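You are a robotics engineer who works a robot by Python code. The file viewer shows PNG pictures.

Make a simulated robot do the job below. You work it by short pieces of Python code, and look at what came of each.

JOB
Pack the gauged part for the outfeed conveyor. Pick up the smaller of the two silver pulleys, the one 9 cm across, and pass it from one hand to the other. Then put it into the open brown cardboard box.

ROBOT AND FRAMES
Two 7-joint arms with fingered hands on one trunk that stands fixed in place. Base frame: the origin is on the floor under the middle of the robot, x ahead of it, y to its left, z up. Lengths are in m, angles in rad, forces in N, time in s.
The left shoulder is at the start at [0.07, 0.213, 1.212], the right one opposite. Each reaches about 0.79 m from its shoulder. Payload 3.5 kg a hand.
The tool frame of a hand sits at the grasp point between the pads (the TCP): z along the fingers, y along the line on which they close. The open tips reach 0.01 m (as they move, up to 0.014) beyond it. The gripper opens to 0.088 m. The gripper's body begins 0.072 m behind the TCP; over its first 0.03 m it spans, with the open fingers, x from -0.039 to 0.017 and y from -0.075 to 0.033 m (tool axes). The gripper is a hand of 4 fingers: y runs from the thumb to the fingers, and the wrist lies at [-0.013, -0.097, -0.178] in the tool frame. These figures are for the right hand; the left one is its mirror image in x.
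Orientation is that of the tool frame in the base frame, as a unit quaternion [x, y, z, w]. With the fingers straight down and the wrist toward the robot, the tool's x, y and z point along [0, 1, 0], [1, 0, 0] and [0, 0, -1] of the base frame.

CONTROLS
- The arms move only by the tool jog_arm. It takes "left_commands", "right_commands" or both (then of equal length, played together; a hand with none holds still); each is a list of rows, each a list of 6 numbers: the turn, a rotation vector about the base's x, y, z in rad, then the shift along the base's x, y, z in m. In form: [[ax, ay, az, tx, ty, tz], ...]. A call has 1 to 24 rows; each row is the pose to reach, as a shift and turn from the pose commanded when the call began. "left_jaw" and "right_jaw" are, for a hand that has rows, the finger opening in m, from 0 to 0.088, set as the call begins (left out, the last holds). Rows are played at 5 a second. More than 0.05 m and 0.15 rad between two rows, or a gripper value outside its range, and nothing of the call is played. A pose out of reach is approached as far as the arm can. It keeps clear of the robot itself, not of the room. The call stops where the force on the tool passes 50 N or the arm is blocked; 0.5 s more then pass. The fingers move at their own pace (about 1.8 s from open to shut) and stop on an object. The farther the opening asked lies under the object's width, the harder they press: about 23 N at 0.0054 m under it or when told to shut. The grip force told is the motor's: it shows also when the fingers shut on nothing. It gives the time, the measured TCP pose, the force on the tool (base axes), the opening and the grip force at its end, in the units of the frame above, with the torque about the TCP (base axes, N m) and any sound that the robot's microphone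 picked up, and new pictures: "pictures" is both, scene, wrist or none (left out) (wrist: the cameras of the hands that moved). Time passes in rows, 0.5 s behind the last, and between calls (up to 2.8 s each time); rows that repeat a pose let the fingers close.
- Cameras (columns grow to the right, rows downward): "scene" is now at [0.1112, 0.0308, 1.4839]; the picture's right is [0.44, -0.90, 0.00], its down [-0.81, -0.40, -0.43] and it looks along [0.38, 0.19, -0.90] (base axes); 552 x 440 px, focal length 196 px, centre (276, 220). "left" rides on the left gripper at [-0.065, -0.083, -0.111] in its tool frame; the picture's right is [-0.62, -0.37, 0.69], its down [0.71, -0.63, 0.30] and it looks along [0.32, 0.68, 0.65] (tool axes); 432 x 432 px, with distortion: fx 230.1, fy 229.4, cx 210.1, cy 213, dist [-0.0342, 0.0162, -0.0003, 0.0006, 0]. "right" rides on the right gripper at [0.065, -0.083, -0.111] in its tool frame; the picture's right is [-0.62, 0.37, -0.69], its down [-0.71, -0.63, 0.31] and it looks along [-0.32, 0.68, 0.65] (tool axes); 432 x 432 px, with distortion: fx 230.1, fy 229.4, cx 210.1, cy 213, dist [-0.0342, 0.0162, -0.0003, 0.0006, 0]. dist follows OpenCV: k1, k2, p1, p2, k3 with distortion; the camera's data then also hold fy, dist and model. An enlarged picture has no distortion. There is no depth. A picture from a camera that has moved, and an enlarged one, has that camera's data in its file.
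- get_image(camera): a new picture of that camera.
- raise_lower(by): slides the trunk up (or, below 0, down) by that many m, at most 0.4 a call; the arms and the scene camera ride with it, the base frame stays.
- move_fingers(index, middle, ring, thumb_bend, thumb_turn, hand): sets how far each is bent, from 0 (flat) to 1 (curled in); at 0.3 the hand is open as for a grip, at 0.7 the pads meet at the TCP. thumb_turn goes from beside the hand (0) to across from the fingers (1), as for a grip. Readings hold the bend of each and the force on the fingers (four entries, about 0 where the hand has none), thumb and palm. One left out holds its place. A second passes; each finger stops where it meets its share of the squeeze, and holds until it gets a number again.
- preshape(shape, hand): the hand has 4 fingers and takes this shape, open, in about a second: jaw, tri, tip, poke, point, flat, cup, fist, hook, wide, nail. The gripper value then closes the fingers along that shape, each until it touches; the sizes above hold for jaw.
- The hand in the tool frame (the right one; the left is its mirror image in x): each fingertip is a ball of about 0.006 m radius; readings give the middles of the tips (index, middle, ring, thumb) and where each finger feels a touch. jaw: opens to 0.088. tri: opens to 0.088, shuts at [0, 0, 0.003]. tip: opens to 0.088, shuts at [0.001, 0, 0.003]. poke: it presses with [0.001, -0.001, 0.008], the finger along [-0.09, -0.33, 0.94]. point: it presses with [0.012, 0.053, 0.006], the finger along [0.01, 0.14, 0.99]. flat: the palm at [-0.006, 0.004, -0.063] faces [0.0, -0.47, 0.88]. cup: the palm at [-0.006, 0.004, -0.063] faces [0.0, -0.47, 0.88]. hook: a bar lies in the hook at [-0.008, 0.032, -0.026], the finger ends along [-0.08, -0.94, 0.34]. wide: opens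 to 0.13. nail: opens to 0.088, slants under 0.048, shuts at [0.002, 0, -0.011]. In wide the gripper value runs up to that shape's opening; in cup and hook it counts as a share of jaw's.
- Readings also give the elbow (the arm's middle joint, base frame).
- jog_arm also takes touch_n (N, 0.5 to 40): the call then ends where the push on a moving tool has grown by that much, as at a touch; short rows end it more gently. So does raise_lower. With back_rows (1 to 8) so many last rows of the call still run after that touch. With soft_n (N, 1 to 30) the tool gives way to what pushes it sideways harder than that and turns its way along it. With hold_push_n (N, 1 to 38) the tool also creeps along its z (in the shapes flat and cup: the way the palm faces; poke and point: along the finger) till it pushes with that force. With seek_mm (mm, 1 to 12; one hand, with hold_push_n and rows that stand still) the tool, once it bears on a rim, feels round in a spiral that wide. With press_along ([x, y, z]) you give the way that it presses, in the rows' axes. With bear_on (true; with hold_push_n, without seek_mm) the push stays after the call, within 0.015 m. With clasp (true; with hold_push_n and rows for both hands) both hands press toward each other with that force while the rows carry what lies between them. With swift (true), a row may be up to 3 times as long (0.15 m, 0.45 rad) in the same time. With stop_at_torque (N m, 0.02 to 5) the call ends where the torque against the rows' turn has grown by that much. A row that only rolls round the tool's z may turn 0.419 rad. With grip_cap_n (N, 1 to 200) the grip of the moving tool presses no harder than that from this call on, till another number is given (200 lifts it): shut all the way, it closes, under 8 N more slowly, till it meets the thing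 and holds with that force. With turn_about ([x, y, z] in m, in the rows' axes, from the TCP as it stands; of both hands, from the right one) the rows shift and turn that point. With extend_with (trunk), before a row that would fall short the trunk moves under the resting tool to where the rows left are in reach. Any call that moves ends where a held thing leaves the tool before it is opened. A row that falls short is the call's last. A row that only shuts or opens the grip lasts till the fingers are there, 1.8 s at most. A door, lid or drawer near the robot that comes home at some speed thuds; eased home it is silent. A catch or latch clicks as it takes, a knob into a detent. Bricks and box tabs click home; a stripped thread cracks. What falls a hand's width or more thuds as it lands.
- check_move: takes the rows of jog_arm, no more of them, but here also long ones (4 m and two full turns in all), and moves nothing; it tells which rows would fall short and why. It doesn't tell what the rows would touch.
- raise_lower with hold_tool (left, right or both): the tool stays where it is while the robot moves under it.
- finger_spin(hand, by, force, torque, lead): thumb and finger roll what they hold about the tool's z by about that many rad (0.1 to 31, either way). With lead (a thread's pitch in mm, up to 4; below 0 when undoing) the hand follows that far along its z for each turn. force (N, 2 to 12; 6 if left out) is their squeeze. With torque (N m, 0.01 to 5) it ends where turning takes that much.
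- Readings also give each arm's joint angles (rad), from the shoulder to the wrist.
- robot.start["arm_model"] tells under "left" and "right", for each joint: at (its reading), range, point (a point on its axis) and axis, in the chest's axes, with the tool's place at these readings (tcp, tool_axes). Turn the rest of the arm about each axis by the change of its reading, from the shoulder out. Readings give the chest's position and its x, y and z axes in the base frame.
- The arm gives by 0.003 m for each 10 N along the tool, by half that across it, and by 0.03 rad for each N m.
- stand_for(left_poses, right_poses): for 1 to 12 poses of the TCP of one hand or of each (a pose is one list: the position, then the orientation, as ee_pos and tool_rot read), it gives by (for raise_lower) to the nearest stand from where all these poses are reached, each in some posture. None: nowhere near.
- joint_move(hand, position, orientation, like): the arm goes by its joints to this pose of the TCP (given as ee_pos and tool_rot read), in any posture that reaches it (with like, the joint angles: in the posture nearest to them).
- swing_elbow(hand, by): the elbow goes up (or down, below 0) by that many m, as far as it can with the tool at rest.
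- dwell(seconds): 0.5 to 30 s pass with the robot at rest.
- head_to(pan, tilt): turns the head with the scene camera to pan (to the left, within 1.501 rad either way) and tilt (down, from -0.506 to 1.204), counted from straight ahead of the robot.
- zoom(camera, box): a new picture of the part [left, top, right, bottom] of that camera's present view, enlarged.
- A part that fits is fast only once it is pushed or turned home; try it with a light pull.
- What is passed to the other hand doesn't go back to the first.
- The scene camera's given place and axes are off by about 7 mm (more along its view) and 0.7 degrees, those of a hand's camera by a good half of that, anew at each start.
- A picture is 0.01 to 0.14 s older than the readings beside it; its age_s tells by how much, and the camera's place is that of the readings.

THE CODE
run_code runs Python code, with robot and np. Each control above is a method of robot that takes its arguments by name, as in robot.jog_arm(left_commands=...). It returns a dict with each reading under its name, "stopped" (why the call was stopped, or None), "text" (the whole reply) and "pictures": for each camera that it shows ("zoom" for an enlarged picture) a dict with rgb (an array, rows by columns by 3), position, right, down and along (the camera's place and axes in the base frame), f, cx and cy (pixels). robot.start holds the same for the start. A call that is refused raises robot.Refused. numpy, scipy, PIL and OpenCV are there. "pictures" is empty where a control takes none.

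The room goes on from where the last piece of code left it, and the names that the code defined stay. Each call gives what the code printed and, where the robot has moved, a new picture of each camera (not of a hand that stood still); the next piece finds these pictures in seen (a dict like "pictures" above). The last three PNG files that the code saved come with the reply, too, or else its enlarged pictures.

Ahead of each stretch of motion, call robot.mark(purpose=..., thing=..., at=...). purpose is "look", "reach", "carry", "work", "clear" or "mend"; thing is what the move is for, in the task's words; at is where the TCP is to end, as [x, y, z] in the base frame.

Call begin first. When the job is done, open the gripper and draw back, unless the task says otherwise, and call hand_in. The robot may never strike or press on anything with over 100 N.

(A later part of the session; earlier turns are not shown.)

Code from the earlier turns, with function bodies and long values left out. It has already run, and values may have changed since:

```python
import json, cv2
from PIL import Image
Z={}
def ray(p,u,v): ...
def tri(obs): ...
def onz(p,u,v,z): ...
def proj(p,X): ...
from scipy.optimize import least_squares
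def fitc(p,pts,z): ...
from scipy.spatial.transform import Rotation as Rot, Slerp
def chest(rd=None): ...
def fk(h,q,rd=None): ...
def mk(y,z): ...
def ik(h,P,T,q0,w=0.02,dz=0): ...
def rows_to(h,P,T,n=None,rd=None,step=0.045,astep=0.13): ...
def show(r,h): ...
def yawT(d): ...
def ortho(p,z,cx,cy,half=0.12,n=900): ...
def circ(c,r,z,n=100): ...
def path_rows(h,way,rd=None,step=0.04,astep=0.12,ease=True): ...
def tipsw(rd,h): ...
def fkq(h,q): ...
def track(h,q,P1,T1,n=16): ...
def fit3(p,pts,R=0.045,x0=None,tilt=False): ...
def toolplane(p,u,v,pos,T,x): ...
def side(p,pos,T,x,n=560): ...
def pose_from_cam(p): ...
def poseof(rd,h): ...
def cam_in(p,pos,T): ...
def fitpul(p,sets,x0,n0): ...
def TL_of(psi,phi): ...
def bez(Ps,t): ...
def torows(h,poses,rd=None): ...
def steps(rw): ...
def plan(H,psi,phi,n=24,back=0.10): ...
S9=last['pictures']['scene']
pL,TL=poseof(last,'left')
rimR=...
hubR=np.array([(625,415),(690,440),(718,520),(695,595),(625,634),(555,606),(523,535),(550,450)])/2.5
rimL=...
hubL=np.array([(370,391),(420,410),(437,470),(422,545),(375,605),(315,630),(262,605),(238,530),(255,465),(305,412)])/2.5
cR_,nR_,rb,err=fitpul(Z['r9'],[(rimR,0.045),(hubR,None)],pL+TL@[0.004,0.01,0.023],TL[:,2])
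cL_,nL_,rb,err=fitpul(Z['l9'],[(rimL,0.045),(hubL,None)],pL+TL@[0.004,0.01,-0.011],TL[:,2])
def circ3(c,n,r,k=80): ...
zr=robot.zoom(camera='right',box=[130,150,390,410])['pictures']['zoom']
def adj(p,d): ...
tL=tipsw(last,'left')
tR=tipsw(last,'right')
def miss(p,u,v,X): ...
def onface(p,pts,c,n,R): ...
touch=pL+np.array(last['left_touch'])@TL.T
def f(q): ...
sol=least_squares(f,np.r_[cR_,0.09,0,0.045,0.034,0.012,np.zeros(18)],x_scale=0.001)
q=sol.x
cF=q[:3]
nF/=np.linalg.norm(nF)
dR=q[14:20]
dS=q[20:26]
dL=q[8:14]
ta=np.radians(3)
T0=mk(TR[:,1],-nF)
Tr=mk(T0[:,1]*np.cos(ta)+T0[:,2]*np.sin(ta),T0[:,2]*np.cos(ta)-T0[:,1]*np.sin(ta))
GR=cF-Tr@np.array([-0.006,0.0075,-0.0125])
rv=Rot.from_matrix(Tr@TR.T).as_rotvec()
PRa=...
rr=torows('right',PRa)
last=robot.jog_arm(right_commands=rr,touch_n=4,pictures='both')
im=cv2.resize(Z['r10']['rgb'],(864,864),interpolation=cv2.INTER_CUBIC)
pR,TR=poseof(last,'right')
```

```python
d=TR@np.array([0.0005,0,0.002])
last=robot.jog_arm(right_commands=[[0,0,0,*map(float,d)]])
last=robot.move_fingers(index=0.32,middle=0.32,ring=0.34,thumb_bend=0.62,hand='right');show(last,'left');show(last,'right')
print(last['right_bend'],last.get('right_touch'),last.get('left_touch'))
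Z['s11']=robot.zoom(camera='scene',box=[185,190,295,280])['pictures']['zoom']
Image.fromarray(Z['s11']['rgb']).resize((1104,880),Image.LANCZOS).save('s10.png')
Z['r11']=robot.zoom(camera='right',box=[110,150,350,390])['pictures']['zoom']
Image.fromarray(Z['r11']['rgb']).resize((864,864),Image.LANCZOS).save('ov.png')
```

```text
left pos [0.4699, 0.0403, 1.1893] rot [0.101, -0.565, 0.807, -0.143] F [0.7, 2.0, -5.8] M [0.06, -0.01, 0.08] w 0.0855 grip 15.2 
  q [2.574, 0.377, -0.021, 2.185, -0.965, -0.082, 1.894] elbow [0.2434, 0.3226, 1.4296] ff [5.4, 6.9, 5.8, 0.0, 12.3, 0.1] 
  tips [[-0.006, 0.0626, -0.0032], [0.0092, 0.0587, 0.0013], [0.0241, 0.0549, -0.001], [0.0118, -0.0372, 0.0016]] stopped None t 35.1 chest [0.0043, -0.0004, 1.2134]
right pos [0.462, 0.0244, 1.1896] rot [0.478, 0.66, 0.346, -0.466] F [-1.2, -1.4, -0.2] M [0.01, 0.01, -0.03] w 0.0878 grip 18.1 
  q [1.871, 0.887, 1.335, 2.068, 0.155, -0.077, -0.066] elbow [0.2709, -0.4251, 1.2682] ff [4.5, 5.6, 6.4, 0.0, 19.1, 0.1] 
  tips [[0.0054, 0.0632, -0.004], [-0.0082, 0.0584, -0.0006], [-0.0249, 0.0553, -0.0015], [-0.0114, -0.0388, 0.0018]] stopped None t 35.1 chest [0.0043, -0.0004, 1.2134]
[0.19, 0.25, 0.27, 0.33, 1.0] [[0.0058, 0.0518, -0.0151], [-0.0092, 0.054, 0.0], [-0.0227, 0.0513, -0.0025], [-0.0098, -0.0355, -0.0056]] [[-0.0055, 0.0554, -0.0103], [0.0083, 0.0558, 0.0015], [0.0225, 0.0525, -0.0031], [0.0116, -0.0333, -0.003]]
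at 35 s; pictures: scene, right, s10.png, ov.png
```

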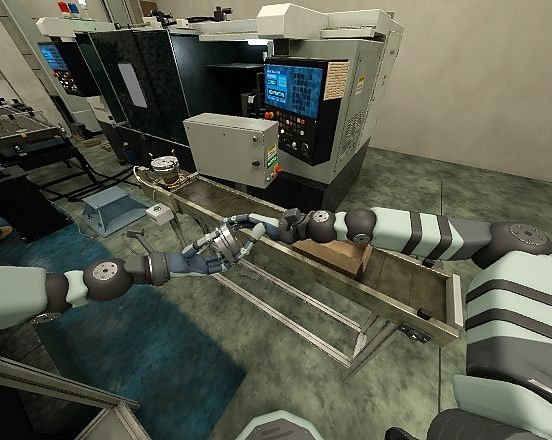

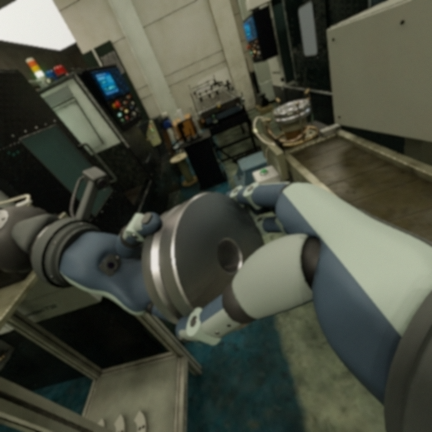

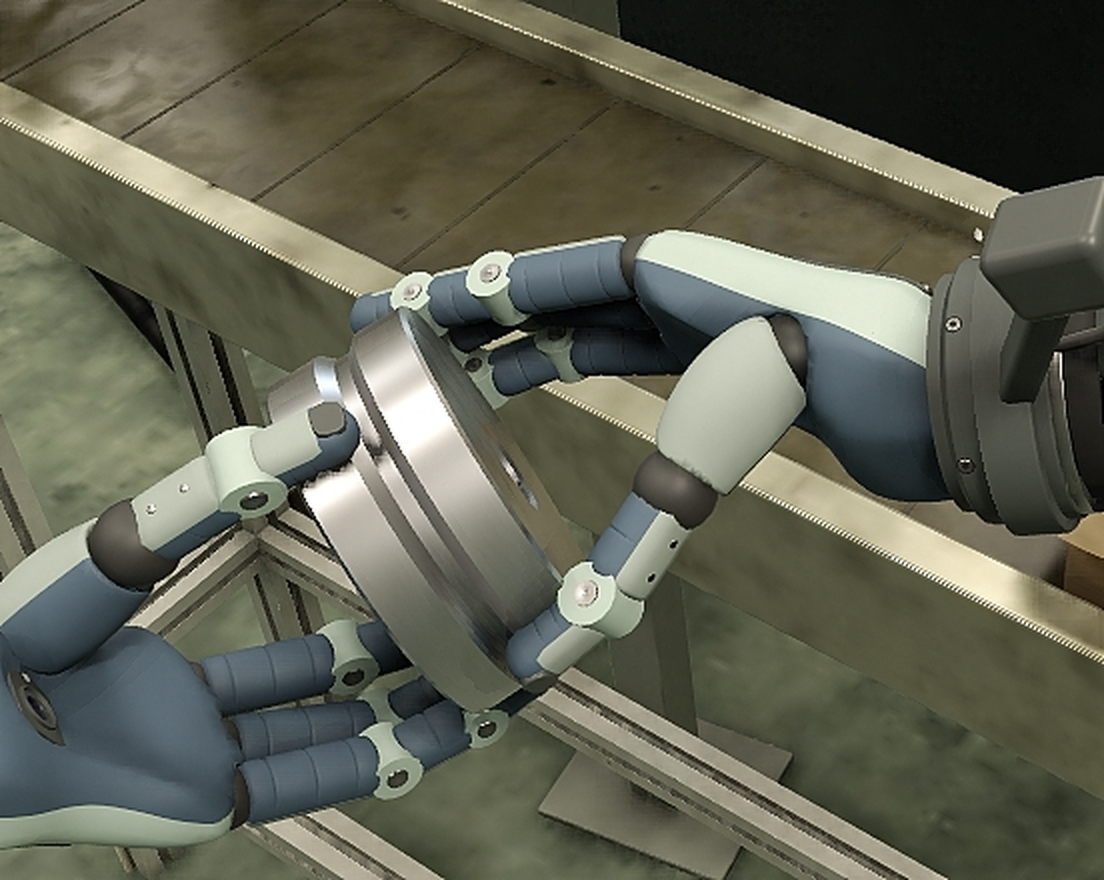

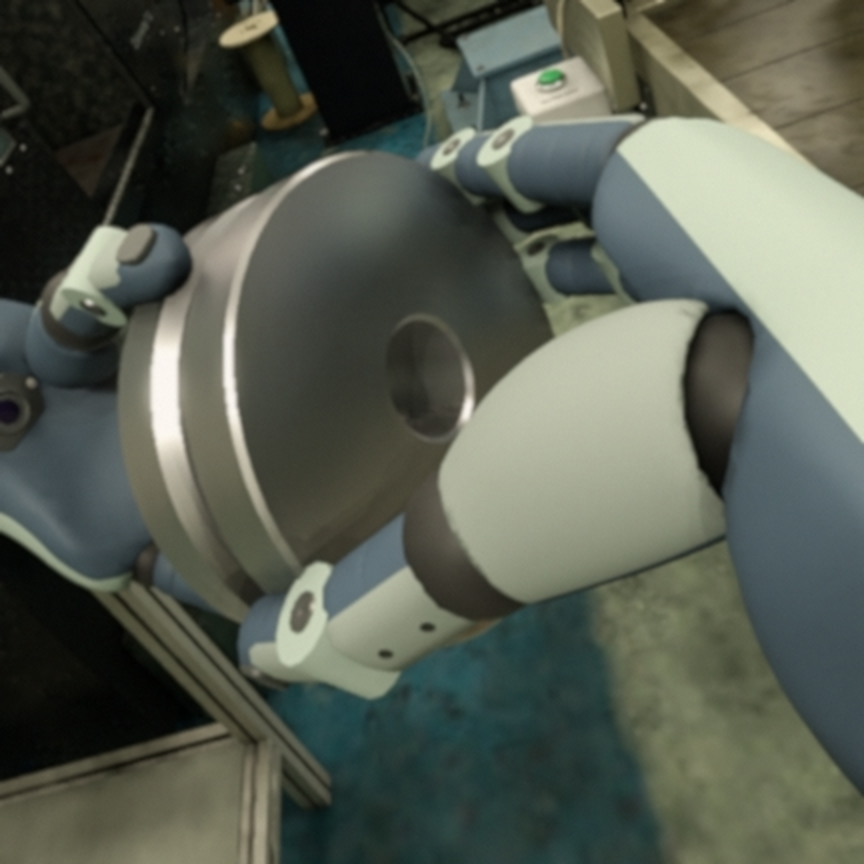

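```python
robot.mark(purpose='clear',thing='the smaller silver pulley, passed to the right hand',at=[0.47,0.04,1.19])
last=robot.move_fingers(index=0.1,middle=0.12,ring=0.1,thumb_bend=0.05,hand='left');show(last,'left');show(last,'right')
print(last['right_bend'],last.get('right_touch'),last.get('left_touch'))
Z['s12']=robot.zoom(camera='scene',box=[185,190,295,280])['pictures']['zoom']
Image.fromarray(Z['s12']['rgb']).resize((1104,880),Image.LANCZOS).save('s10.png')
Z['r12']=robot.zoom(camera='right',box=[110,150,350,390])['pictures']['zoom']
Image.fromarray(Z['r12']['rgb']).resize((864,864),Image.LANCZOS).save('ov.png')
```

```text
left pos [0.4693, 0.0394, 1.1892] rot [0.101, -0.563, 0.807, -0.143] F [0.1, -0.1, 0.4] M [-0.01, -0.03, -0.02] w 0.1191 grip 0.1 
  q [2.573, 0.377, -0.019, 2.187, -0.965, -0.079, 1.892] elbow [0.2434, 0.3226, 1.4296] ff [0.0, 0.0, 0.0, 0.1, 0.0, 0.1] 
  tips [[-0.0077, 0.0718, -0.0117], [0.0094, 0.0747, -0.0049], [0.0265, 0.0732, -0.0113], [0.0146, -0.0596, -0.0061]] stopped None t 36.4 chest [0.0043, -0.0003, 1.2134]
right pos [0.4607, 0.025, 1.1879] rot [0.478, 0.66, 0.346, -0.465] F [0.7, 0.0, -0.5] M [-0.03, 0.03, -0.02] w 0.0869 grip 17.9 
  q [1.871, 0.883, 1.333, 2.072, 0.157, -0.072, -0.07] elbow [0.2726, -0.4274, 1.2678] ff [4.0, 6.6, 8.1, 0.0, 18.1, 0.0] 
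  tips [[0.0068, 0.0607, -0.0026], [-0.0097, 0.0584, -0.0001], [-0.0252, 0.0555, -0.0021], [-0.0126, -0.0376, 0.0028]] stopped None t 36.4 chest [0.0043, -0.0003, 1.2134]
[0.19, 0.24, 0.26, 0.33, 1.0] [[0.0046, 0.0521, -0.0109], [-0.0102, 0.0548, 0.0007], [-0.0235, 0.0519, -0.0028], [-0.0121, -0.0343, -0.0017]] None
at 36 s; pictures: scene, left, s10.png, ov.png
```

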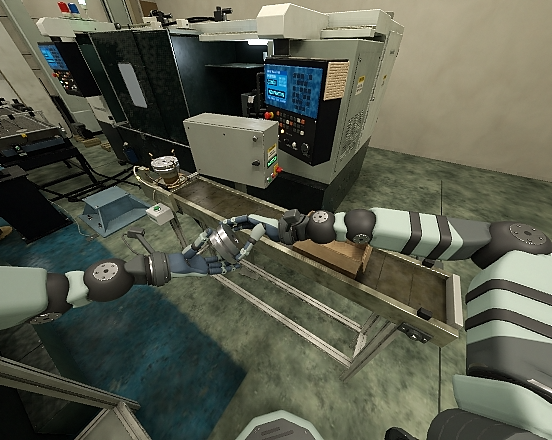

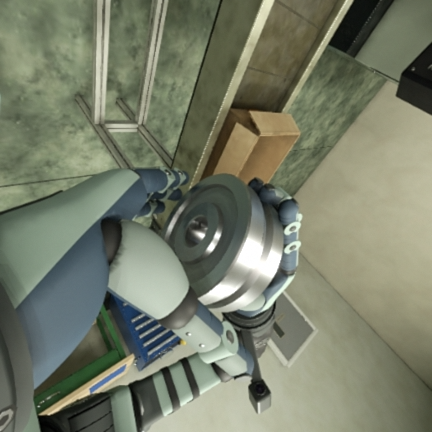

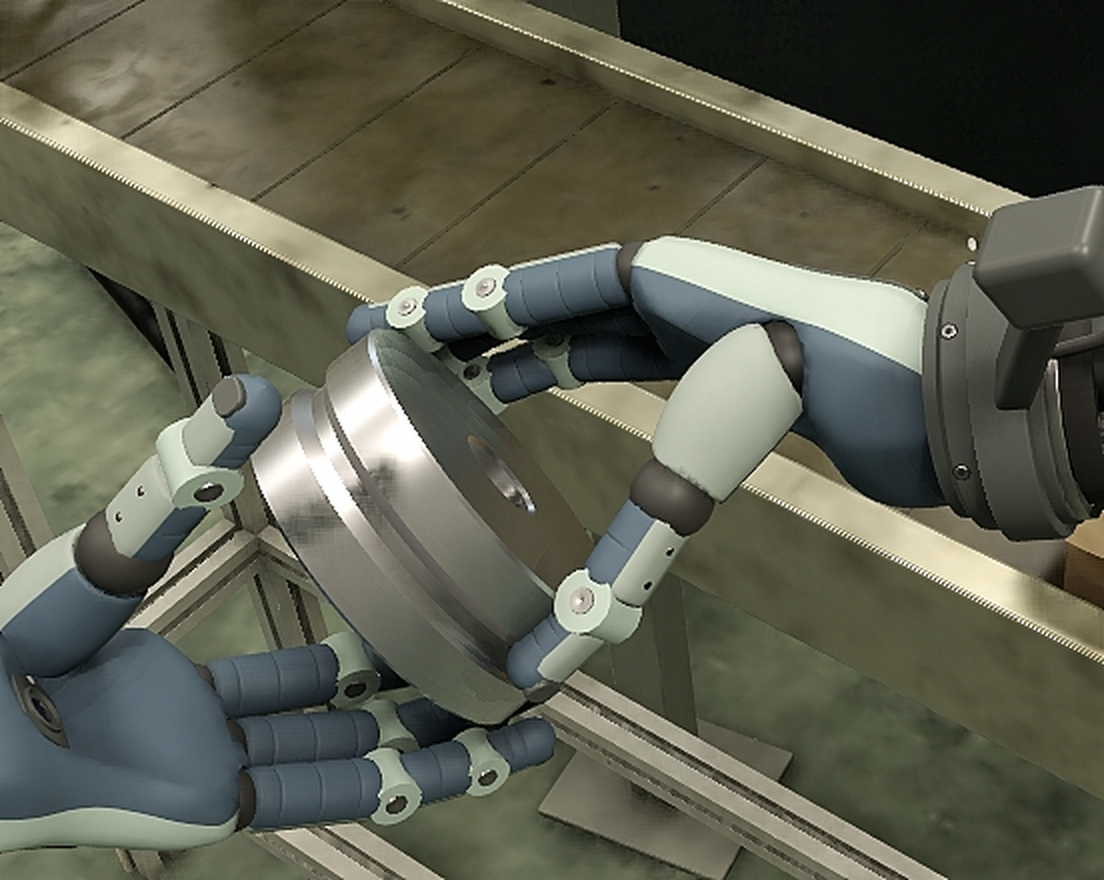

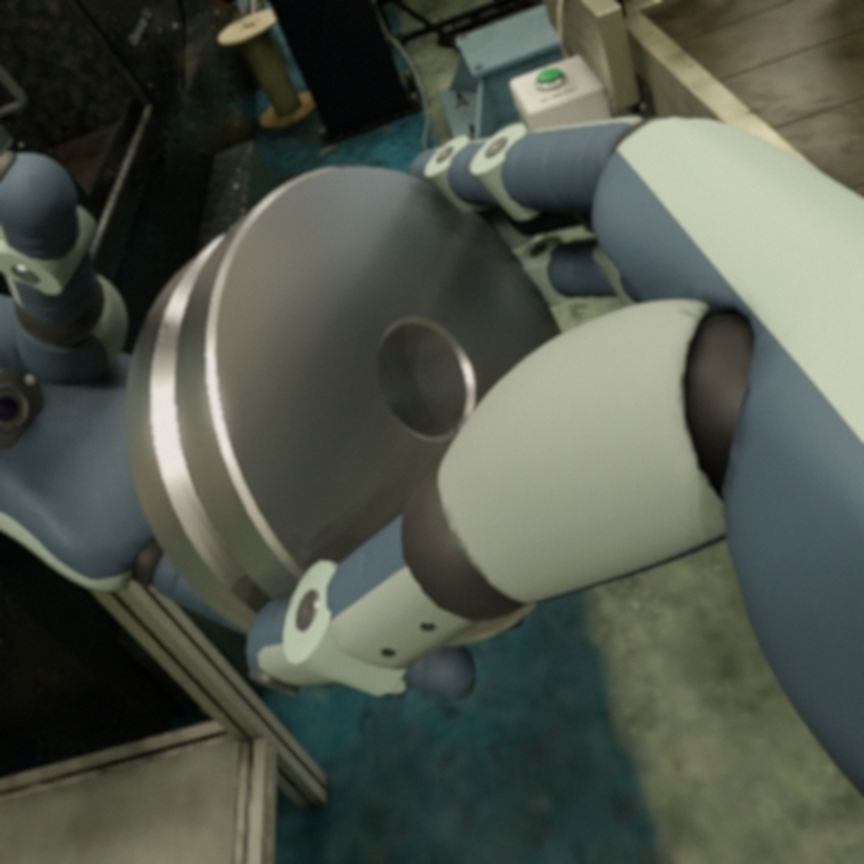

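```python
last=robot.dwell(seconds=0.5);print(last['text'])
Z['r13']=robot.zoom(camera='right',box=[110,150,350,390])['pictures']['zoom']
a=Z['r12']['rgb'];b=Z['r13']['rgb']
Image.fromarray(np.hstack([cv2.resize(b,(864,864),interpolation=cv2.INTER_CUBIC),cv2.resize(np.clip(cv2.absdiff(a,b).astype(int)*4,0,255).astype(np.uint8),(864,864))])).save('ov.png')
Z['l13']=robot.zoom(camera='left',box=[140,150,320,330])['pictures']['zoom']
Image.fromarray(Z['l13']['rgb']).resize((1080,1080),Image.LANCZOS).save('l13.png')
```

```text
t: 36.9
left_ee_pos: [0.4693, 0.0394, 1.1892]
left_tool_rot: [0.101, -0.564, 0.807, -0.142]
left_force: [0.4, -0.1, -0.1]
left_mean force: [-0.22, -0.13, -0.22]
left_wrist_torque: [0.0, -0.03, 0.01]
left_width: 0.1206
left_grip_force: 0.0
left_shape: fingers
left_bend: [0.09, 0.12, 0.1, 0.09, 1.0]
left_finger forces: [0.1, 0.0, 0.0, 0.0, 0.0, 0.0]
left_fingertips: [[-0.0077, 0.0718, -0.0117], [0.0094, 0.0747, -0.0049], [0.0265, 0.0732, -0.0113], [0.0148, -0.0622, -0.0065]]
left_joint angles: [2.573, 0.377, -0.019, 2.187, -0.965, -0.079, 1.892]
left_elbow: [0.2434, 0.3226, 1.4296]
right_ee_pos: [0.4607, 0.025, 1.188]
right_tool_rot: [0.478, 0.66, 0.346, -0.465]
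right_force: [0.5, 0.3, -0.6]
right_mean force: [0.58, -0.03, -0.18]
right_wrist_torque: [-0.02, 0.05, -0.02]
right_width: 0.0869
right_grip_force: 18.7
right_shape: fingers
right_bend: [0.19, 0.24, 0.26, 0.33, 1.0]
right_finger forces: [4.0, 6.5, 8.0, 0.0, 18.2, 0.0]
right_fingertips: [[0.0068, 0.0607, -0.0026], [-0.0097, 0.0584, -0.0001], [-0.0258, 0.0545, -0.0032], [-0.0126, -0.0376, 0.0028]]
right_touch: [[0.0049, 0.0536, -0.0116], [-0.0095, 0.0555, -0.0001], [-0.0242, 0.0521, -0.0014], [-0.0123, -0.0358, -0.0007]]
right_joint angles: [1.871, 0.883, 1.333, 2.072, 0.157, -0.072, -0.07]
right_elbow: [0.2726, -0.4274, 1.2678]
trunk travel left (down, up): [-0.774, 0.066]
chest position: [0.0043, -0.0003, 1.2134]
chest axes: [[1.0, 0.0, -0.0037], [0.0, 1.0, 0.0001], [0.0037, -0.0001, 1.0]]
head pan, tilt: [-0.199, 0.721]
at 37 s; pictures: scene, ov.png, l13.png
```

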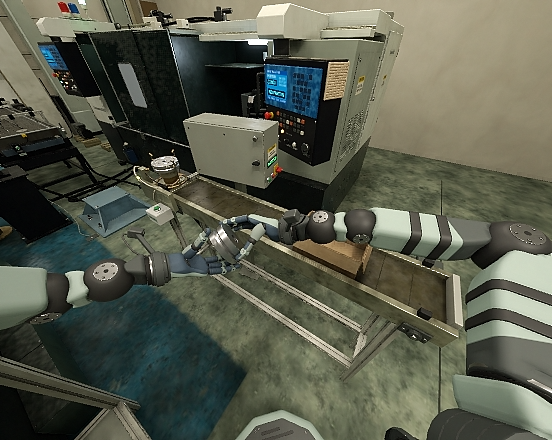

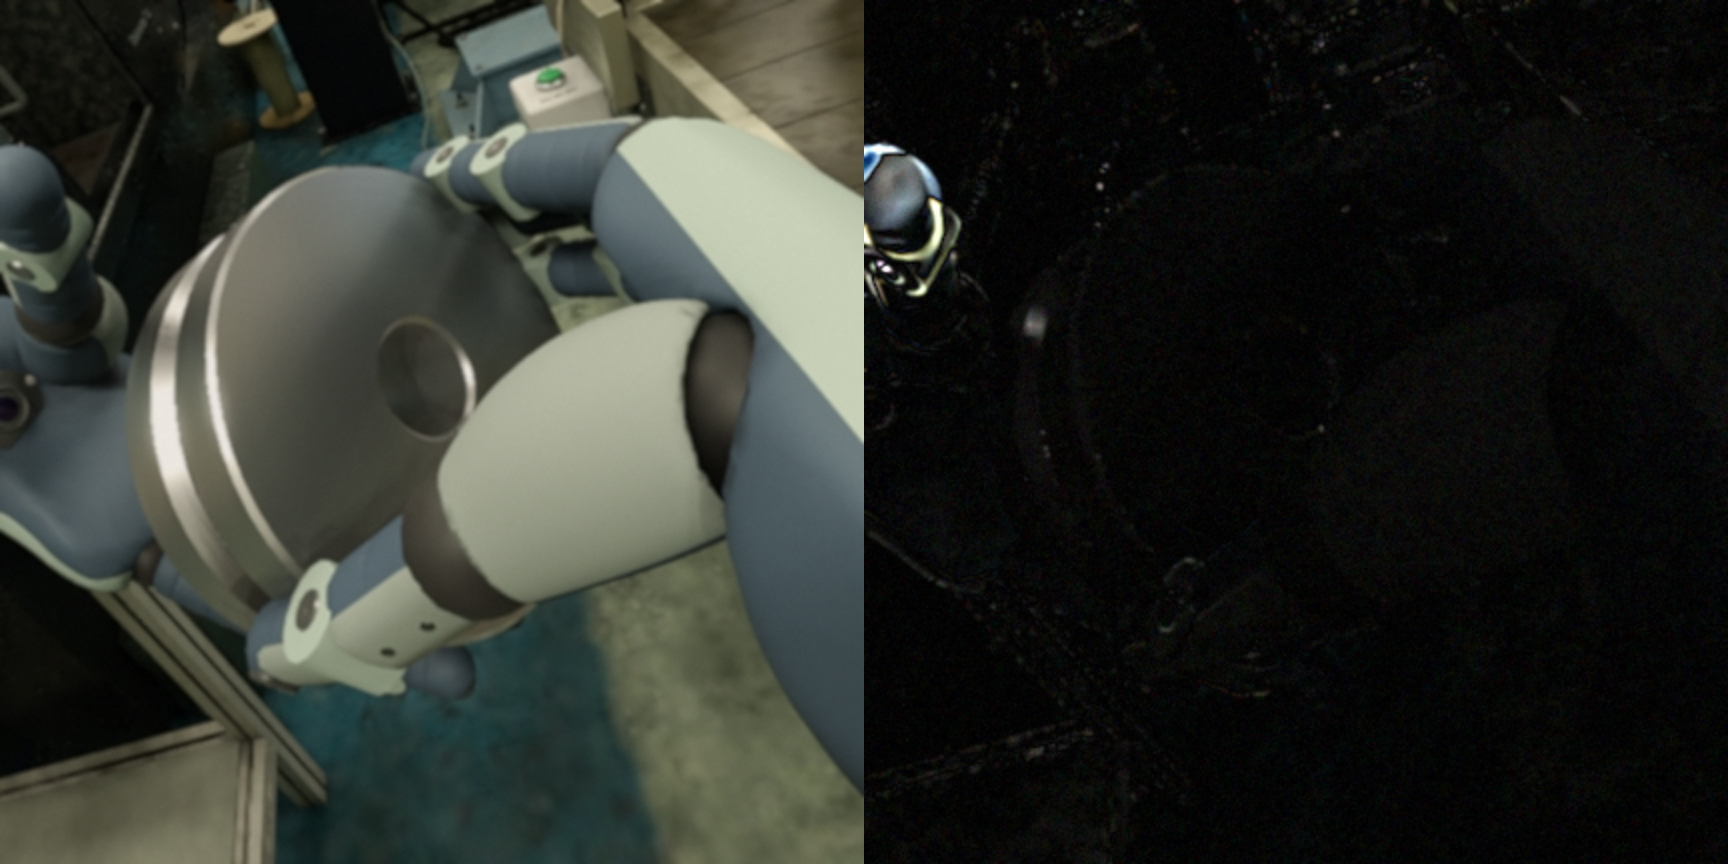

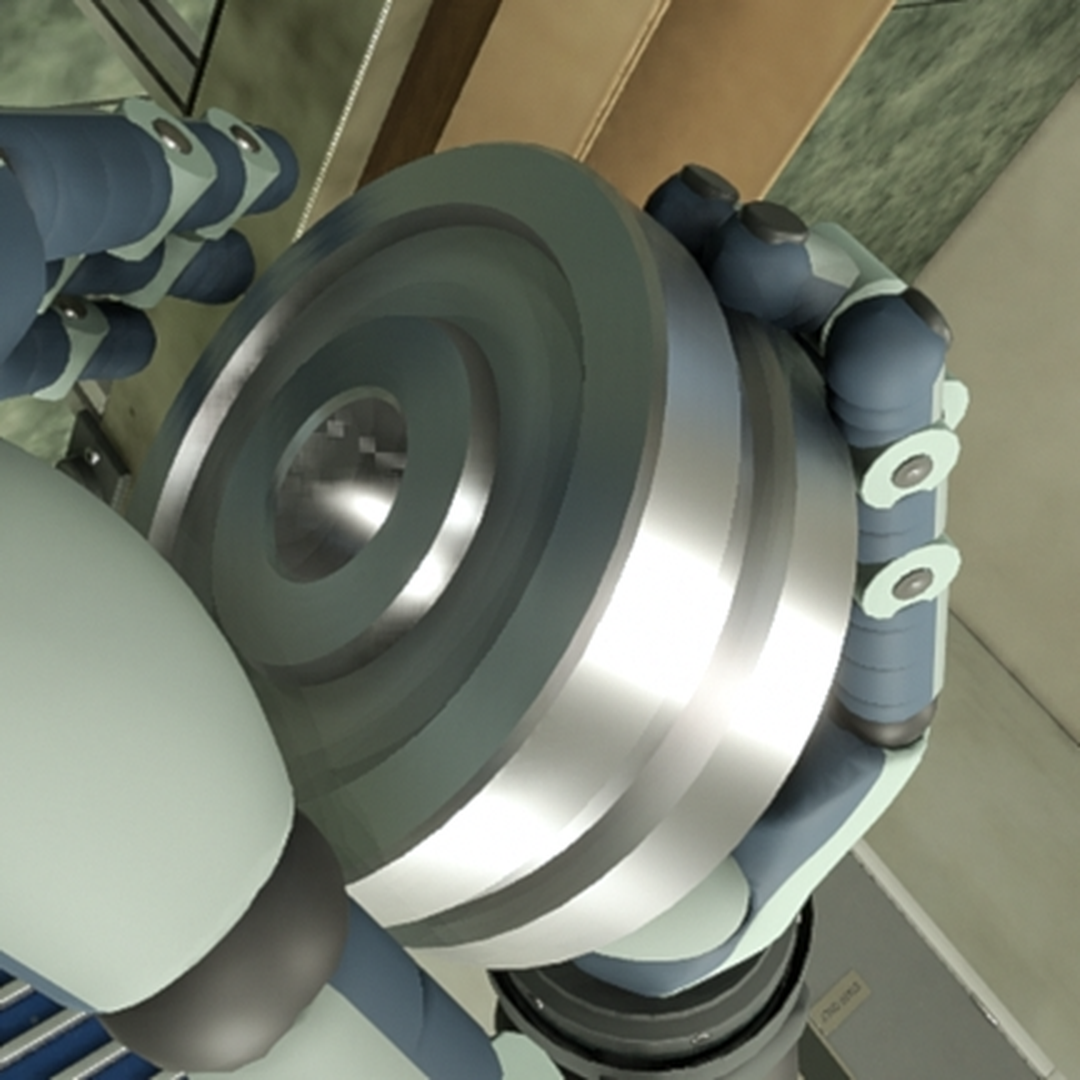

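```python
def camR(p): return np.array([p['right'],p['down'],p['along']]).T
def tocam(p,d): R=camR(p);return np.r_[R.T@d[:3],R.T@d[3:]]
CAL={'left':tocam(Z['l9'],dL),'right':tocam(Z['r9'],dR),'scene':tocam(Z['s9'],dS)}
def cal(p,k): R=camR(p);d=CAL[k];return adj(p,np.r_[R@d[:3],R@d[3:]])
pR,TR=poseof(last,'right');pL,TL=poseof(last,'left')
rimL2=np.array([(128,510),(165,415),(235,310),(310,228),(400,168),(490,143),(560,152),(620,190),(657,265),(668,380),(652,510),(615,620),(555,725),(480,812),(410,862),(350,893)])/2.5
hubL2=np.array([(368,386),(400,400),(409,450),(392,515),(350,565),(305,584),(275,562),(266,510),(285,445),(325,403)])/2.5
c1,n1,rb,err=fitpul(cal(Z['l13'],'left'),[(rimL2,0.0451),(hubL2,None)],cF-0.034*nF,nF);print(TR.T@(c1-pR),TR.T@-n1,rb,err)
rimR2=np.array([(340,166),(400,175),(460,208),(515,262),(557,335),(290,178),(240,222),(212,290),(204,370),(217,450),(250,520),(290,570)])/2
hubR2=np.array([(412,316),(455,335),(476,385),(465,425),(432,441),(392,415),(377,370),(385,332)])/2
c2,n2,rb,err=fitpul(cal(Z['r13'],'right'),[(rimR2,0.0451),(hubR2,None)],cF,nF);print(TR.T@(c2-pR),TR.T@-n2,rb,err)
Z['sBox2']=robot.zoom(camera='scene',box=[280,200,390,290])['pictures']['zoom']
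Image.fromarray(S9['rgb'][200:290,280:390]).resize((1100,900),Image.LANCZOS).save('ov.png')
Z['lBox']=robot.zoom(camera='left',box=[190,90,320,220])['pictures']['zoom']
Image.fromarray(Z['lBox']['rgb']).resize((1080,1080),Image.LANCZOS).save('ov2.png')
```

```text
[-0.0129  0.0101  0.022 ] [-0.1494  0.0201  0.9886] 0.012085326929167872 0.0017564194334516794
[-0.0051  0.0061 -0.0131] [-0.1582 -0.0371  0.9867] 0.012139500271840853 0.0016561139236494892
at 37 s; pictures: ov.png, ov2.png
```

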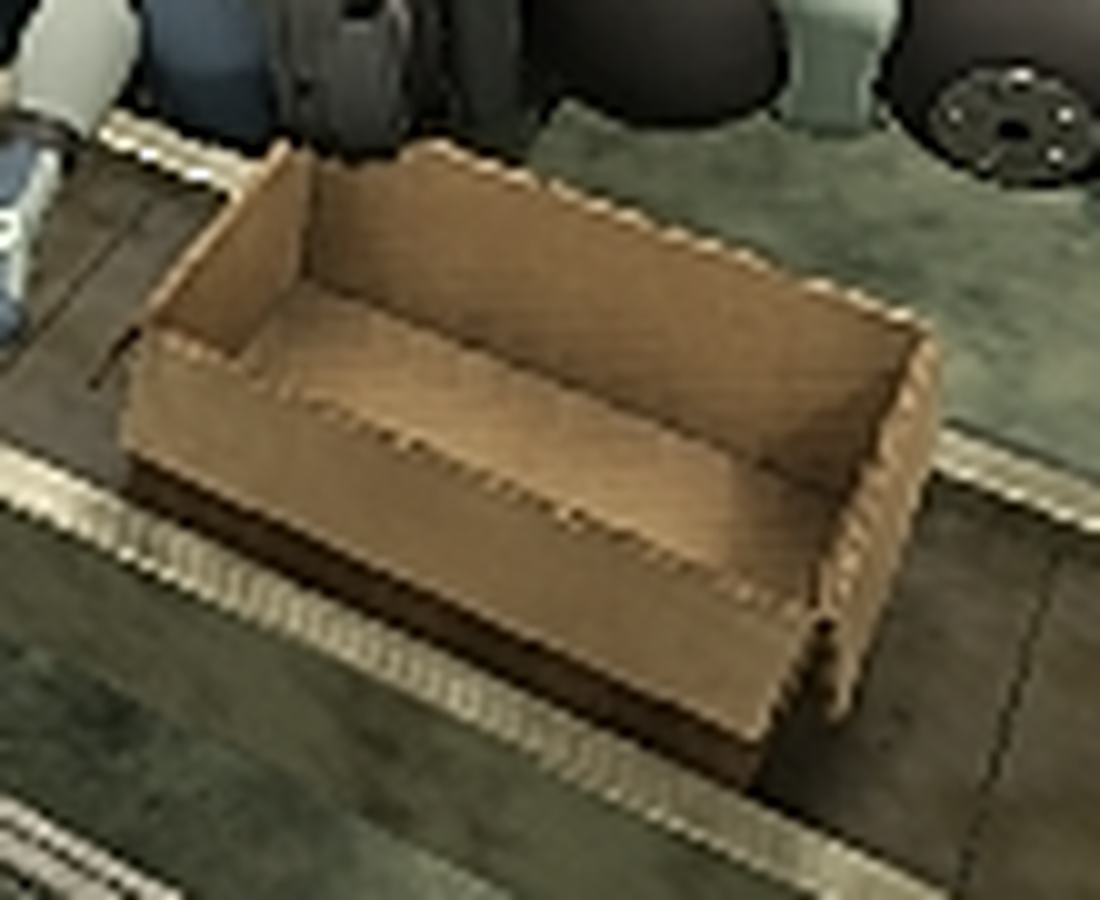

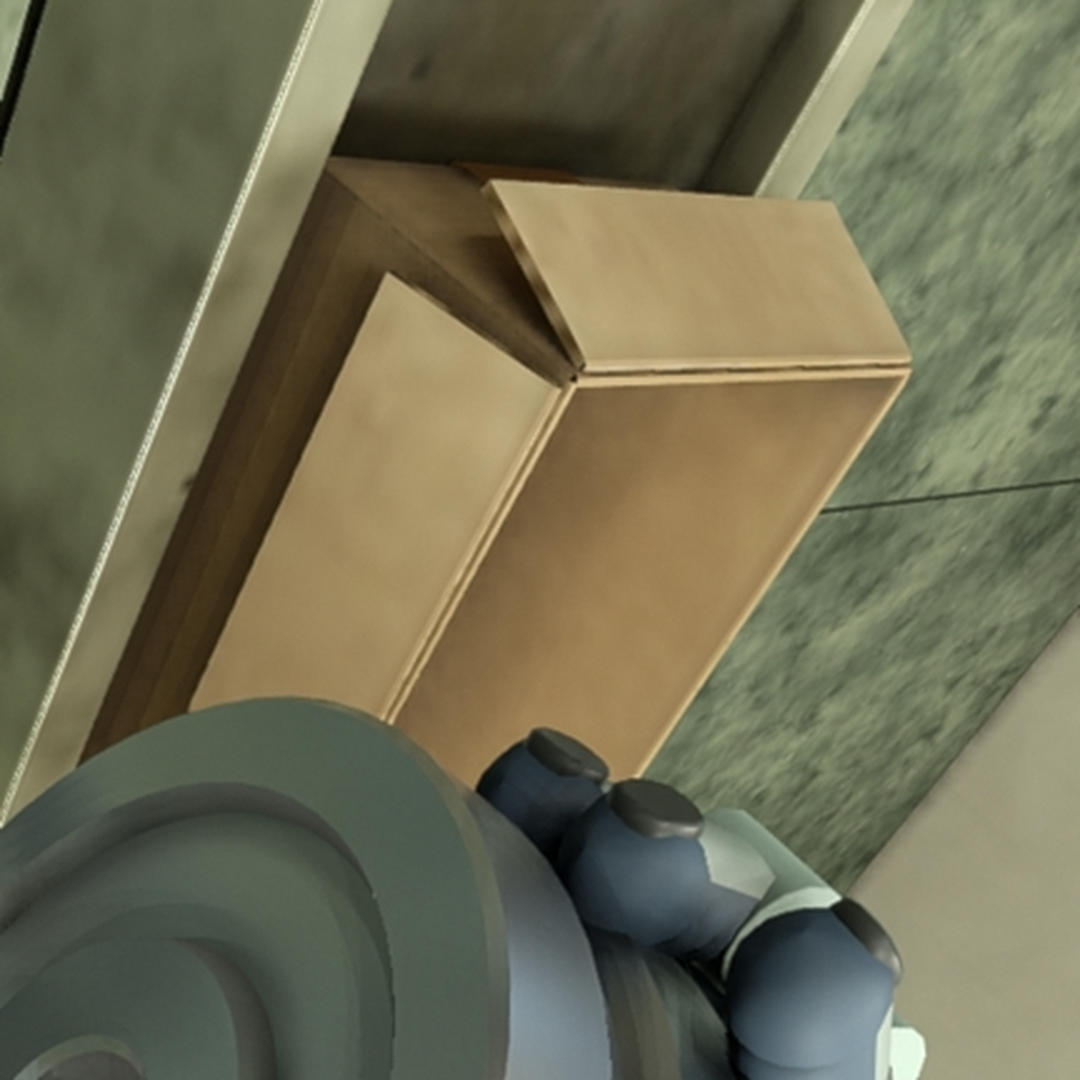

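```python
sb,rbx,s9,lb=cal(Z['sBox'],'scene'),cal(Z['rBox'],'right'),cal(S9,'scene'),cal(Z['lBox'],'left')
def s9p(u,v): return (s9,280+u/10-0.5,200+v/10-0.5)
bx={}
for n,obs in dict(nl=[(sb,116,108),(rbx,333/2,133/2),s9p(148,322),(lb,574/2.5,379/2.5)],fl=[(sb,254,64),(rbx,582/2,88/2),(lb,908/2.5,371/2.5)],
   fr=[(sb,483,298),(rbx,690/2,652/2),s9p(925,328)],nr=[(sb,324,362),(rbx,440/2,838/2),s9p(818,615)],frb=[(sb,357,335),(rbx,531/2,620/2)],flb=[(sb,178,129),s9p(303,278)]).items():
    bx[n],e=tri(obs);print(n,bx[n],e)
BC=(bx['nl']+bx['fl']+bx['fr']+bx['nr'])/4;ax=bx['nl']+bx['fl']-bx['nr']-bx['fr'];byaw=np.degrees(np.arctan2(ax[1],ax[0]));print(BC,byaw,np.linalg.norm(ax)/2,np.linalg.norm(bx['nl']+bx['nr']-bx['fl']-bx['fr'])/2)
o,d=ray(sb,178,129);print('floor fl',o+d*np.linalg.lstsq(d[:2,None],(bx['fl']-o)[:2],rcond=None)[0][0])
o,d=ray(*s9p(303,278));print('floor fl',o+d*np.linalg.lstsq(d[:2,None],(bx['fl']-o)[:2],rcond=None)[0][0])
nT=np.array([-0.14,-0.01,0.99]);nT/=np.linalg.norm(nT);cB=np.array([-0.0115,0.008,0.022])
def place_T(yaw,nT): return yawT(yaw)@mk([0,1,0],nT).T
Tb=place_T(byaw-5,nT)
Gab=np.array([BC[0],BC[1],BC[2]+0.045])-Tb@cB;print(Gab)
n=22;ts=np.arange(1,n+1)/n;ts=0.3*ts+0.7*(3*ts**2-2*ts**3)
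rv=Rot.from_matrix(Tb@TR.T).as_rotvec();print(np.degrees(np.linalg.norm(rv)))
def sm(x): x=np.clip(x,0,1);return 3*x*x-2*x**3
PR=[(bez([pR,pR-TR[:,2]*0.10+[0,0,0.0],[Gab[0],Gab[1],1.21],Gab],t),Rot.from_rotvec(rv*np.clip((t-0.08)/0.8,0,1)).as_matrix()@TR) for t in ts]
PLe=np.array([0.45,0.22,1.15])
tl=np.clip(np.arange(1,n+1)/10,0,1)
PL=[(bez([pL,pL-TL[:,2]*0.09,PLe],sm(t)),TL) for t in tl]
rl=torows('left',PL);rr=torows('right',PR);print(steps(rl),steps(rr))
print(robot.check_move(left_commands=rl,right_commands=rr)['text'])
print(robot.check_move(right_commands=rr+[list(np.array(rr[-1])+[0,0,0,0,0,-0.145])])['text'])
q=np.array(last['right_joint angles'])
for i,(P,T) in enumerate(PR+[(Gab-[0,0,0.14],Tb)]):
    q,_,w,m=track('right',q,P,T,2)
    if i%5==2 or i>20: print(i,q.round(2),round(w,4),fkq('right',q)[3][[3,4,6]].round(3).tolist())
```

```text
nl [ 0.6435 -0.1899  0.9985] [0.0039, 0.0033, 0.0021, 0.0018]
fl [ 0.7534 -0.3013  0.999 ] [0.0032, 0.0017, 0.0024]
fr [ 0.5819 -0.4775  0.993 ] [0.0046, 0.0008, 0.0042]
nr [ 0.47   -0.3668  0.9944] [0.0037, 0.0007, 0.0031]
frb [ 0.5872 -0.4836  0.8892] [0.0012, 0.0012]
flb [ 0.7147 -0.2828  0.9333] [0.0016, 0.0016]
[ 0.6122 -0.3339  0.9962] 45.66498330039298 0.2468787245208679 0.1569363907367148
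floor fl [ 0.7519 -0.3041  0.8976]
floor fl [ 0.7542 -0.2997  0.8947]
[ 0.6006 -0.3329  1.0645]
66.22268522746768
(np.float64(0.027792839940706554), np.float64(0.0)) (np.float64(0.03181287232386815), np.float64(0.08846545603266952))
every row is in reach
left fingertips at the last pose, as now bent (base frame): [[0.462, 0.209, 1.078], [0.449, 0.197, 1.078], [0.431, 0.197, 1.077], [0.426, 0.241, 1.206]]
right fingertips at the last pose, as now bent (base frame): [[0.644, -0.29, 1.07], [0.652, -0.304, 1.064], [0.66, -0.317, 1.065], [0.581, -0.368, 1.061]]
every row is in reach
right fingertips at the last pose, as now bent (base frame): [[0.644, -0.29, 0.925], [0.652, -0.304, 0.919], [0.66, -0.317, 0.92], [0.581, -0.368, 0.916]]
2 [ 1.88  0.94  1.33  2.04  0.17 -0.16 -0.08] 0.0 [[0.261, -0.434, 1.266], [0.392, -0.253, 1.257], [0.447, -0.142, 1.226]]
7 [ 2.1   0.99  1.25  1.76  0.45 -0.57 -0.42] 0.0 [[0.236, -0.444, 1.297], [0.419, -0.316, 1.322], [0.492, -0.233, 1.271]]
12 [ 2.28  0.83  0.89  1.27  0.65 -0.92 -1.07] 0.0 [[0.246, -0.416, 1.338], [0.465, -0.378, 1.358], [0.546, -0.343, 1.285]]
17 [ 2.25  0.74  0.63  1.13  0.53 -0.88 -1.41] 0.0 [[0.264, -0.4, 1.337], [0.487, -0.4, 1.321], [0.567, -0.389, 1.24]]
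21 [ 2.15  0.77  0.63  1.12  0.46 -0.84 -1.43] 0.0 [[0.271, -0.406, 1.314], [0.492, -0.412, 1.278], [0.572, -0.399, 1.195]]
22 [ 1.79  0.78  0.7   1.06  0.24 -0.7  -1.45] 0.0 [[0.293, -0.408, 1.239], [0.495, -0.42, 1.145], [0.572, -0.399, 1.055]]
at 37 s; pictures: scene
```

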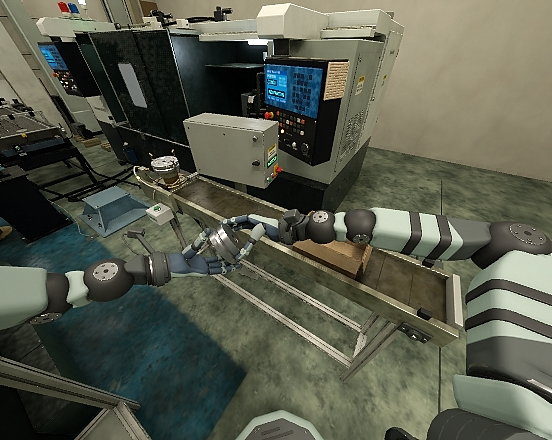

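```python
robot.mark(purpose='carry',thing='the smaller silver pulley, into the open brown cardboard box',at=list(map(float,Gab)))
last=robot.jog_arm(left_commands=rl,right_commands=rr,pictures='both');show(last,'left');show(last,'right');print(last.get('right_touch'))
Z['r14']=robot.zoom(camera='right',box=[110,150,350,390])['pictures']['zoom']
a=Z['r13']['rgb'];b=Z['r14']['rgb']
Image.fromarray(np.hstack([cv2.resize(b,(864,864),interpolation=cv2.INTER_CUBIC),cv2.resize(cv2.addWeighted(a,0.5,b,0.5,0),(864,864),interpolation=cv2.INTER_CUBIC)])).save('ov.png')
Z['s14']=robot.zoom(camera='scene',box=[275,175,400,290])['pictures']['zoom']
Image.fromarray(Z['s14']['rgb']).resize((1104,880),Image.LANCZOS).save('s10.png')
```

```text
left pos [0.4505, 0.2201, 1.1498] rot [0.101, -0.564, 0.807, -0.142] F [0.3, 0.3, 0.0] M [0.0, 0.0, 0.01] w 0.1206 grip 0.1 
  q [2.63, 0.726, -0.464, 1.998, -1.103, -0.595, 1.752] elbow [0.1939, 0.4179, 1.3834] ff [0.0, 0.0, 0.0, 0.0, 0.0, 0.0] 
  tips [[-0.0077, 0.0718, -0.0117], [0.0094, 0.0747, -0.0049], [0.0265, 0.0732, -0.0113], [0.0148, -0.0622, -0.0065]] stopped None t 41.9 chest [0.0046, -0.0011, 1.2107]
right pos [0.6024, -0.3342, 1.0643] rot [0.415, 0.907, 0.034, -0.061] F [-1.1, -0.1, -6.3] M [0.01, 0.07, -0.02] w 0.0862 grip 17.9 
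  q [2.18, 0.759, 0.571, 1.134, 0.387, -0.853, -1.381] elbow [0.2683, -0.4036, 1.32] ff [4.4, 6.8, 6.7, 0.0, 17.8, 0.1] 
  tips [[0.0067, 0.0607, -0.003], [-0.0097, 0.0584, -0.0001], [-0.0251, 0.0559, -0.0022], [-0.0105, -0.0378, 0.0029]] stopped None t 41.9 chest [0.0046, -0.0011, 1.2107]
[[0.0052, 0.0531, -0.0092], [-0.0097, 0.0551, -0.0009], [-0.0235, 0.0523, -0.0024], [-0.0102, -0.0348, -0.0005]]
at 42 s; pictures: scene, right, left, ov.png, s10.png
```

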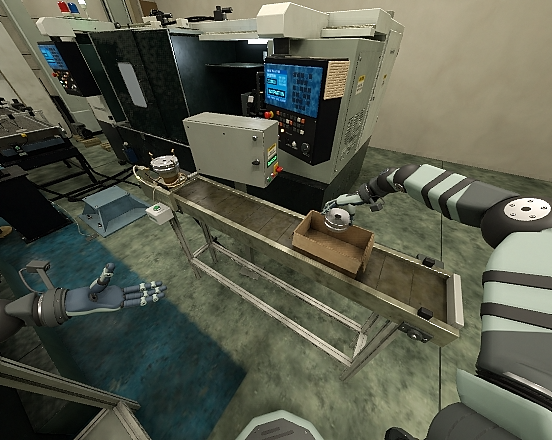

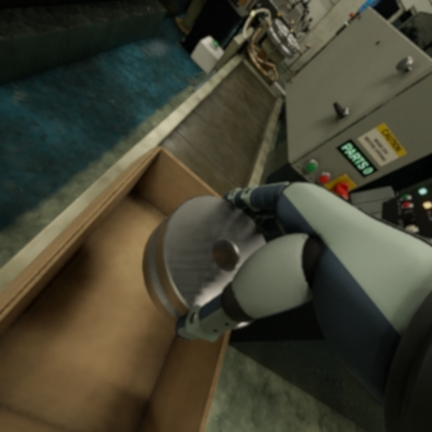

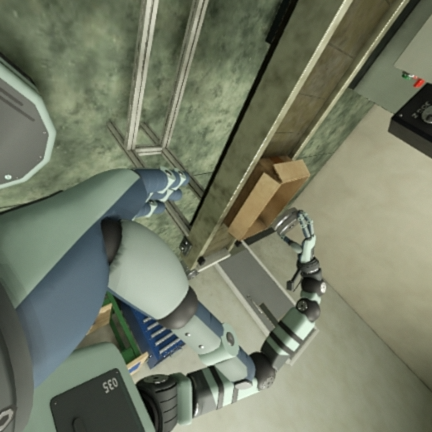

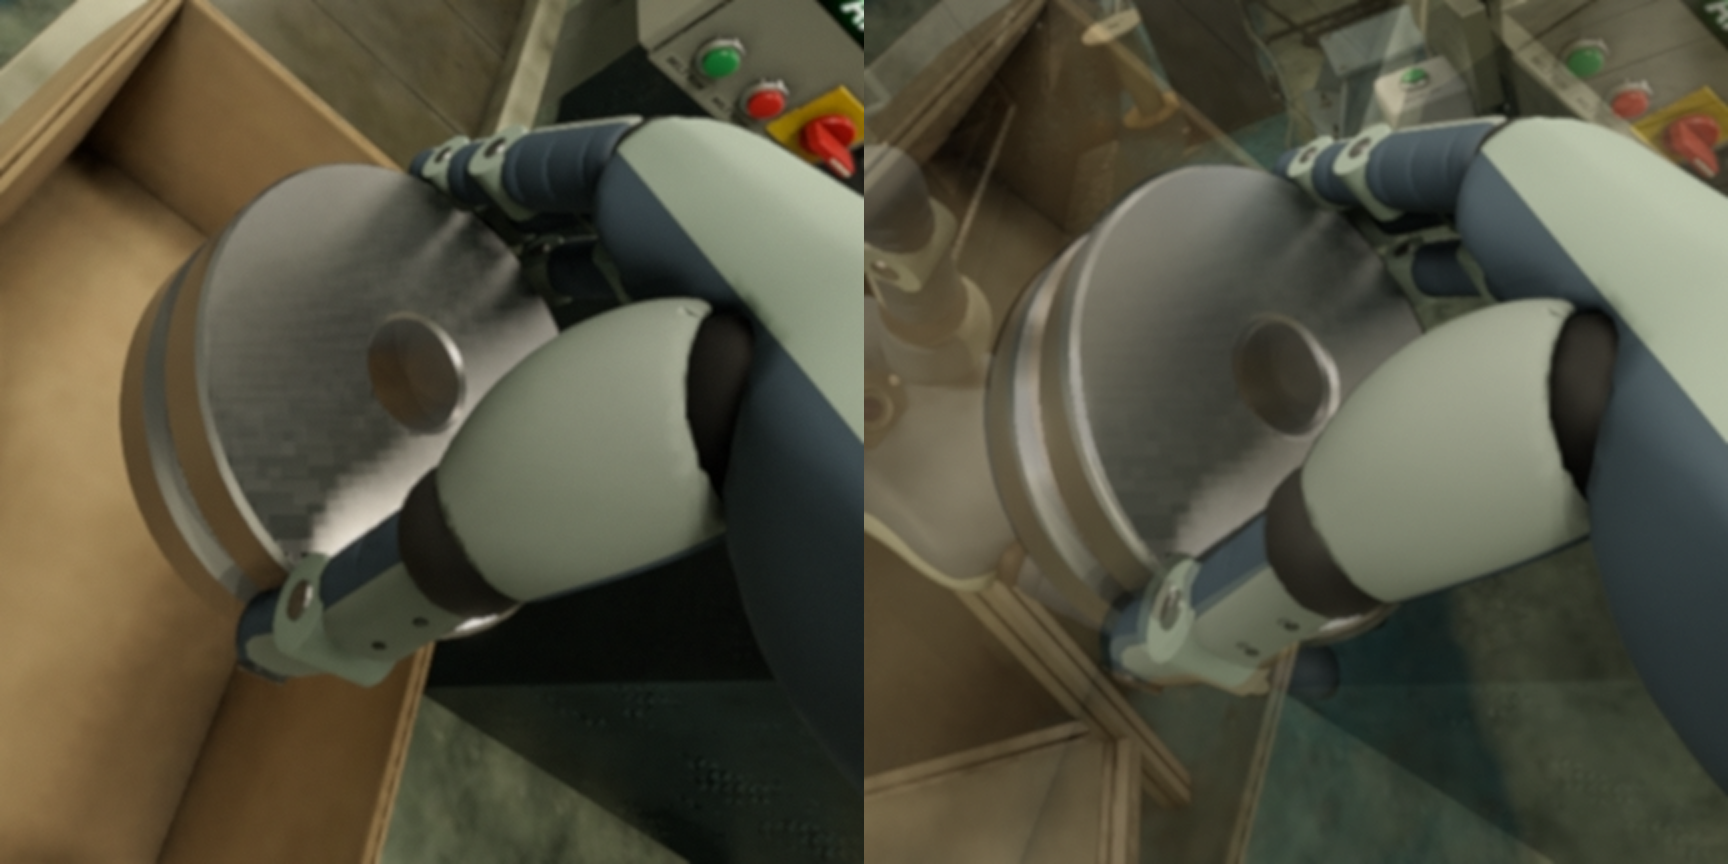

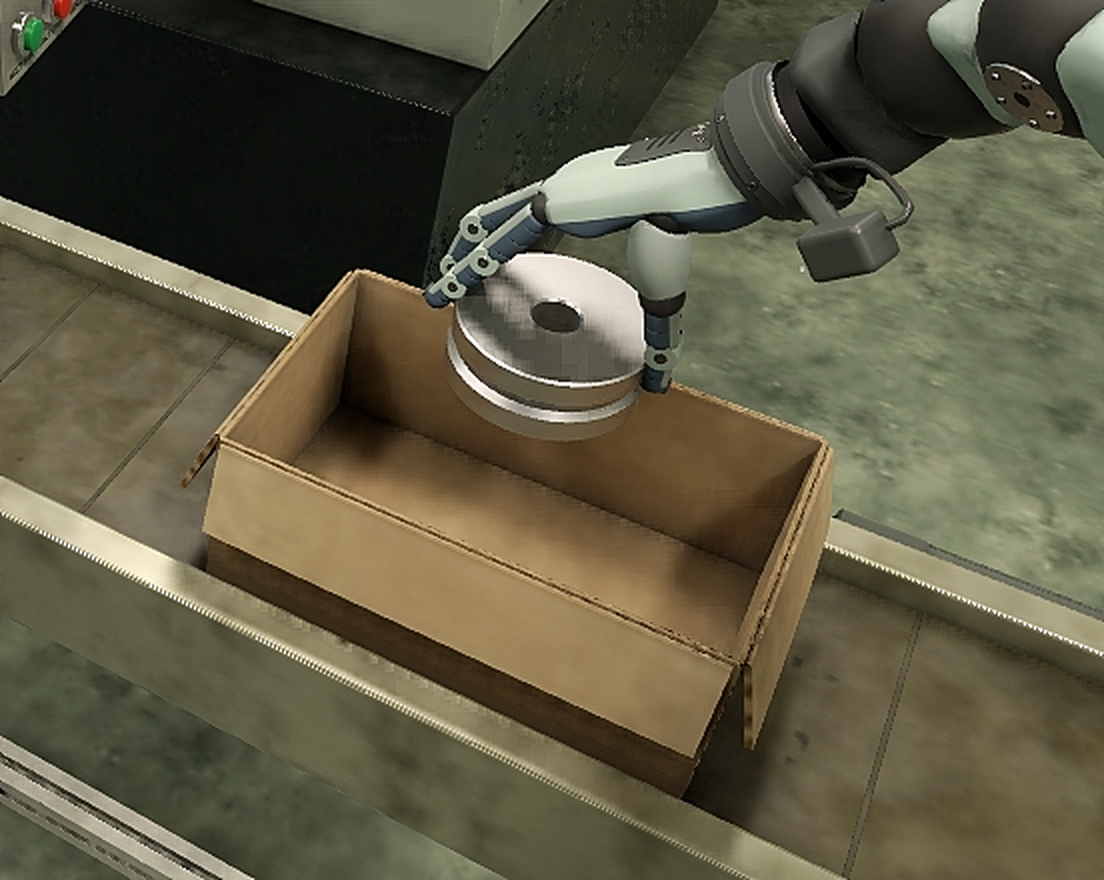

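```python
r14=cal(Z['r14'],'right');s14=cal(Z['s14'],'scene');R14=cal(last['pictures']['right'],'right')
nl,e=tri([(s14,220/2,438/2),(R14,160,148),(lb,574/2.5,379/2.5)]);print('nl',nl,e)
nrm=np.array([np.cos(np.radians(byaw-90)),np.sin(np.radians(byaw-90)),0])
for u,v in [(432,650),(375,860)]: print('far rim offset',(onz(r14,u/2,v/2,nl[2])-BC)@nrm)
print('near rim offset',(nl-BC)@nrm)
off=np.mean([(onz(r14,u/2,v/2,nl[2])-BC)@nrm for u,v in [(428,650),(368,860)]])-0.003
for p,u,v in [(r14,235,665),(r14,160,860),(s14,342,402),(s14,600,512)]:
    o,d=ray(p,u/2,v/2);print('floor',o+d*(off-(o-BC)@nrm)/(d@nrm))
pR,TR=poseof(last,'right')
rimR3=np.array([(340,164),(400,173),(460,208),(515,260),(557,332),(285,178),(235,220),(204,290),(195,370),(208,450),(240,520),(282,568)])/2
hubR3=np.array([(405,312),(447,331),(467,382),(456,422),(424,437),(384,412),(368,366),(376,330)])/2
c2,n2,rb,err=fitpul(r14,[(rimR3,0.0451),(hubR3,None)],pR+TR@[-0.005,0.007,-0.012],np.array([0,0,1.]));print(c2,n2,err,(c2-BC)@nrm)
```

```text
nl [ 0.6413 -0.188   0.999 ] [0.0025, 0.0011, 0.0029]
far rim offset 0.07757654405514737
far rim offset 0.07550379744948019
near rim offset -0.08120219583924479
floor [ 0.6528 -0.3952  0.9029]
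floor [ 0.6138 -0.4352  0.9035]
floor [ 0.7477 -0.2981  0.8989]
floor [ 0.6383 -0.4101  0.8937]
[ 0.6125 -0.3354  1.0737] [-0.0301  0.0195  0.9994] 0.0013827241806543666 0.0012969404467990343
at 42 s; pictures: none, as the robot has not moved
```

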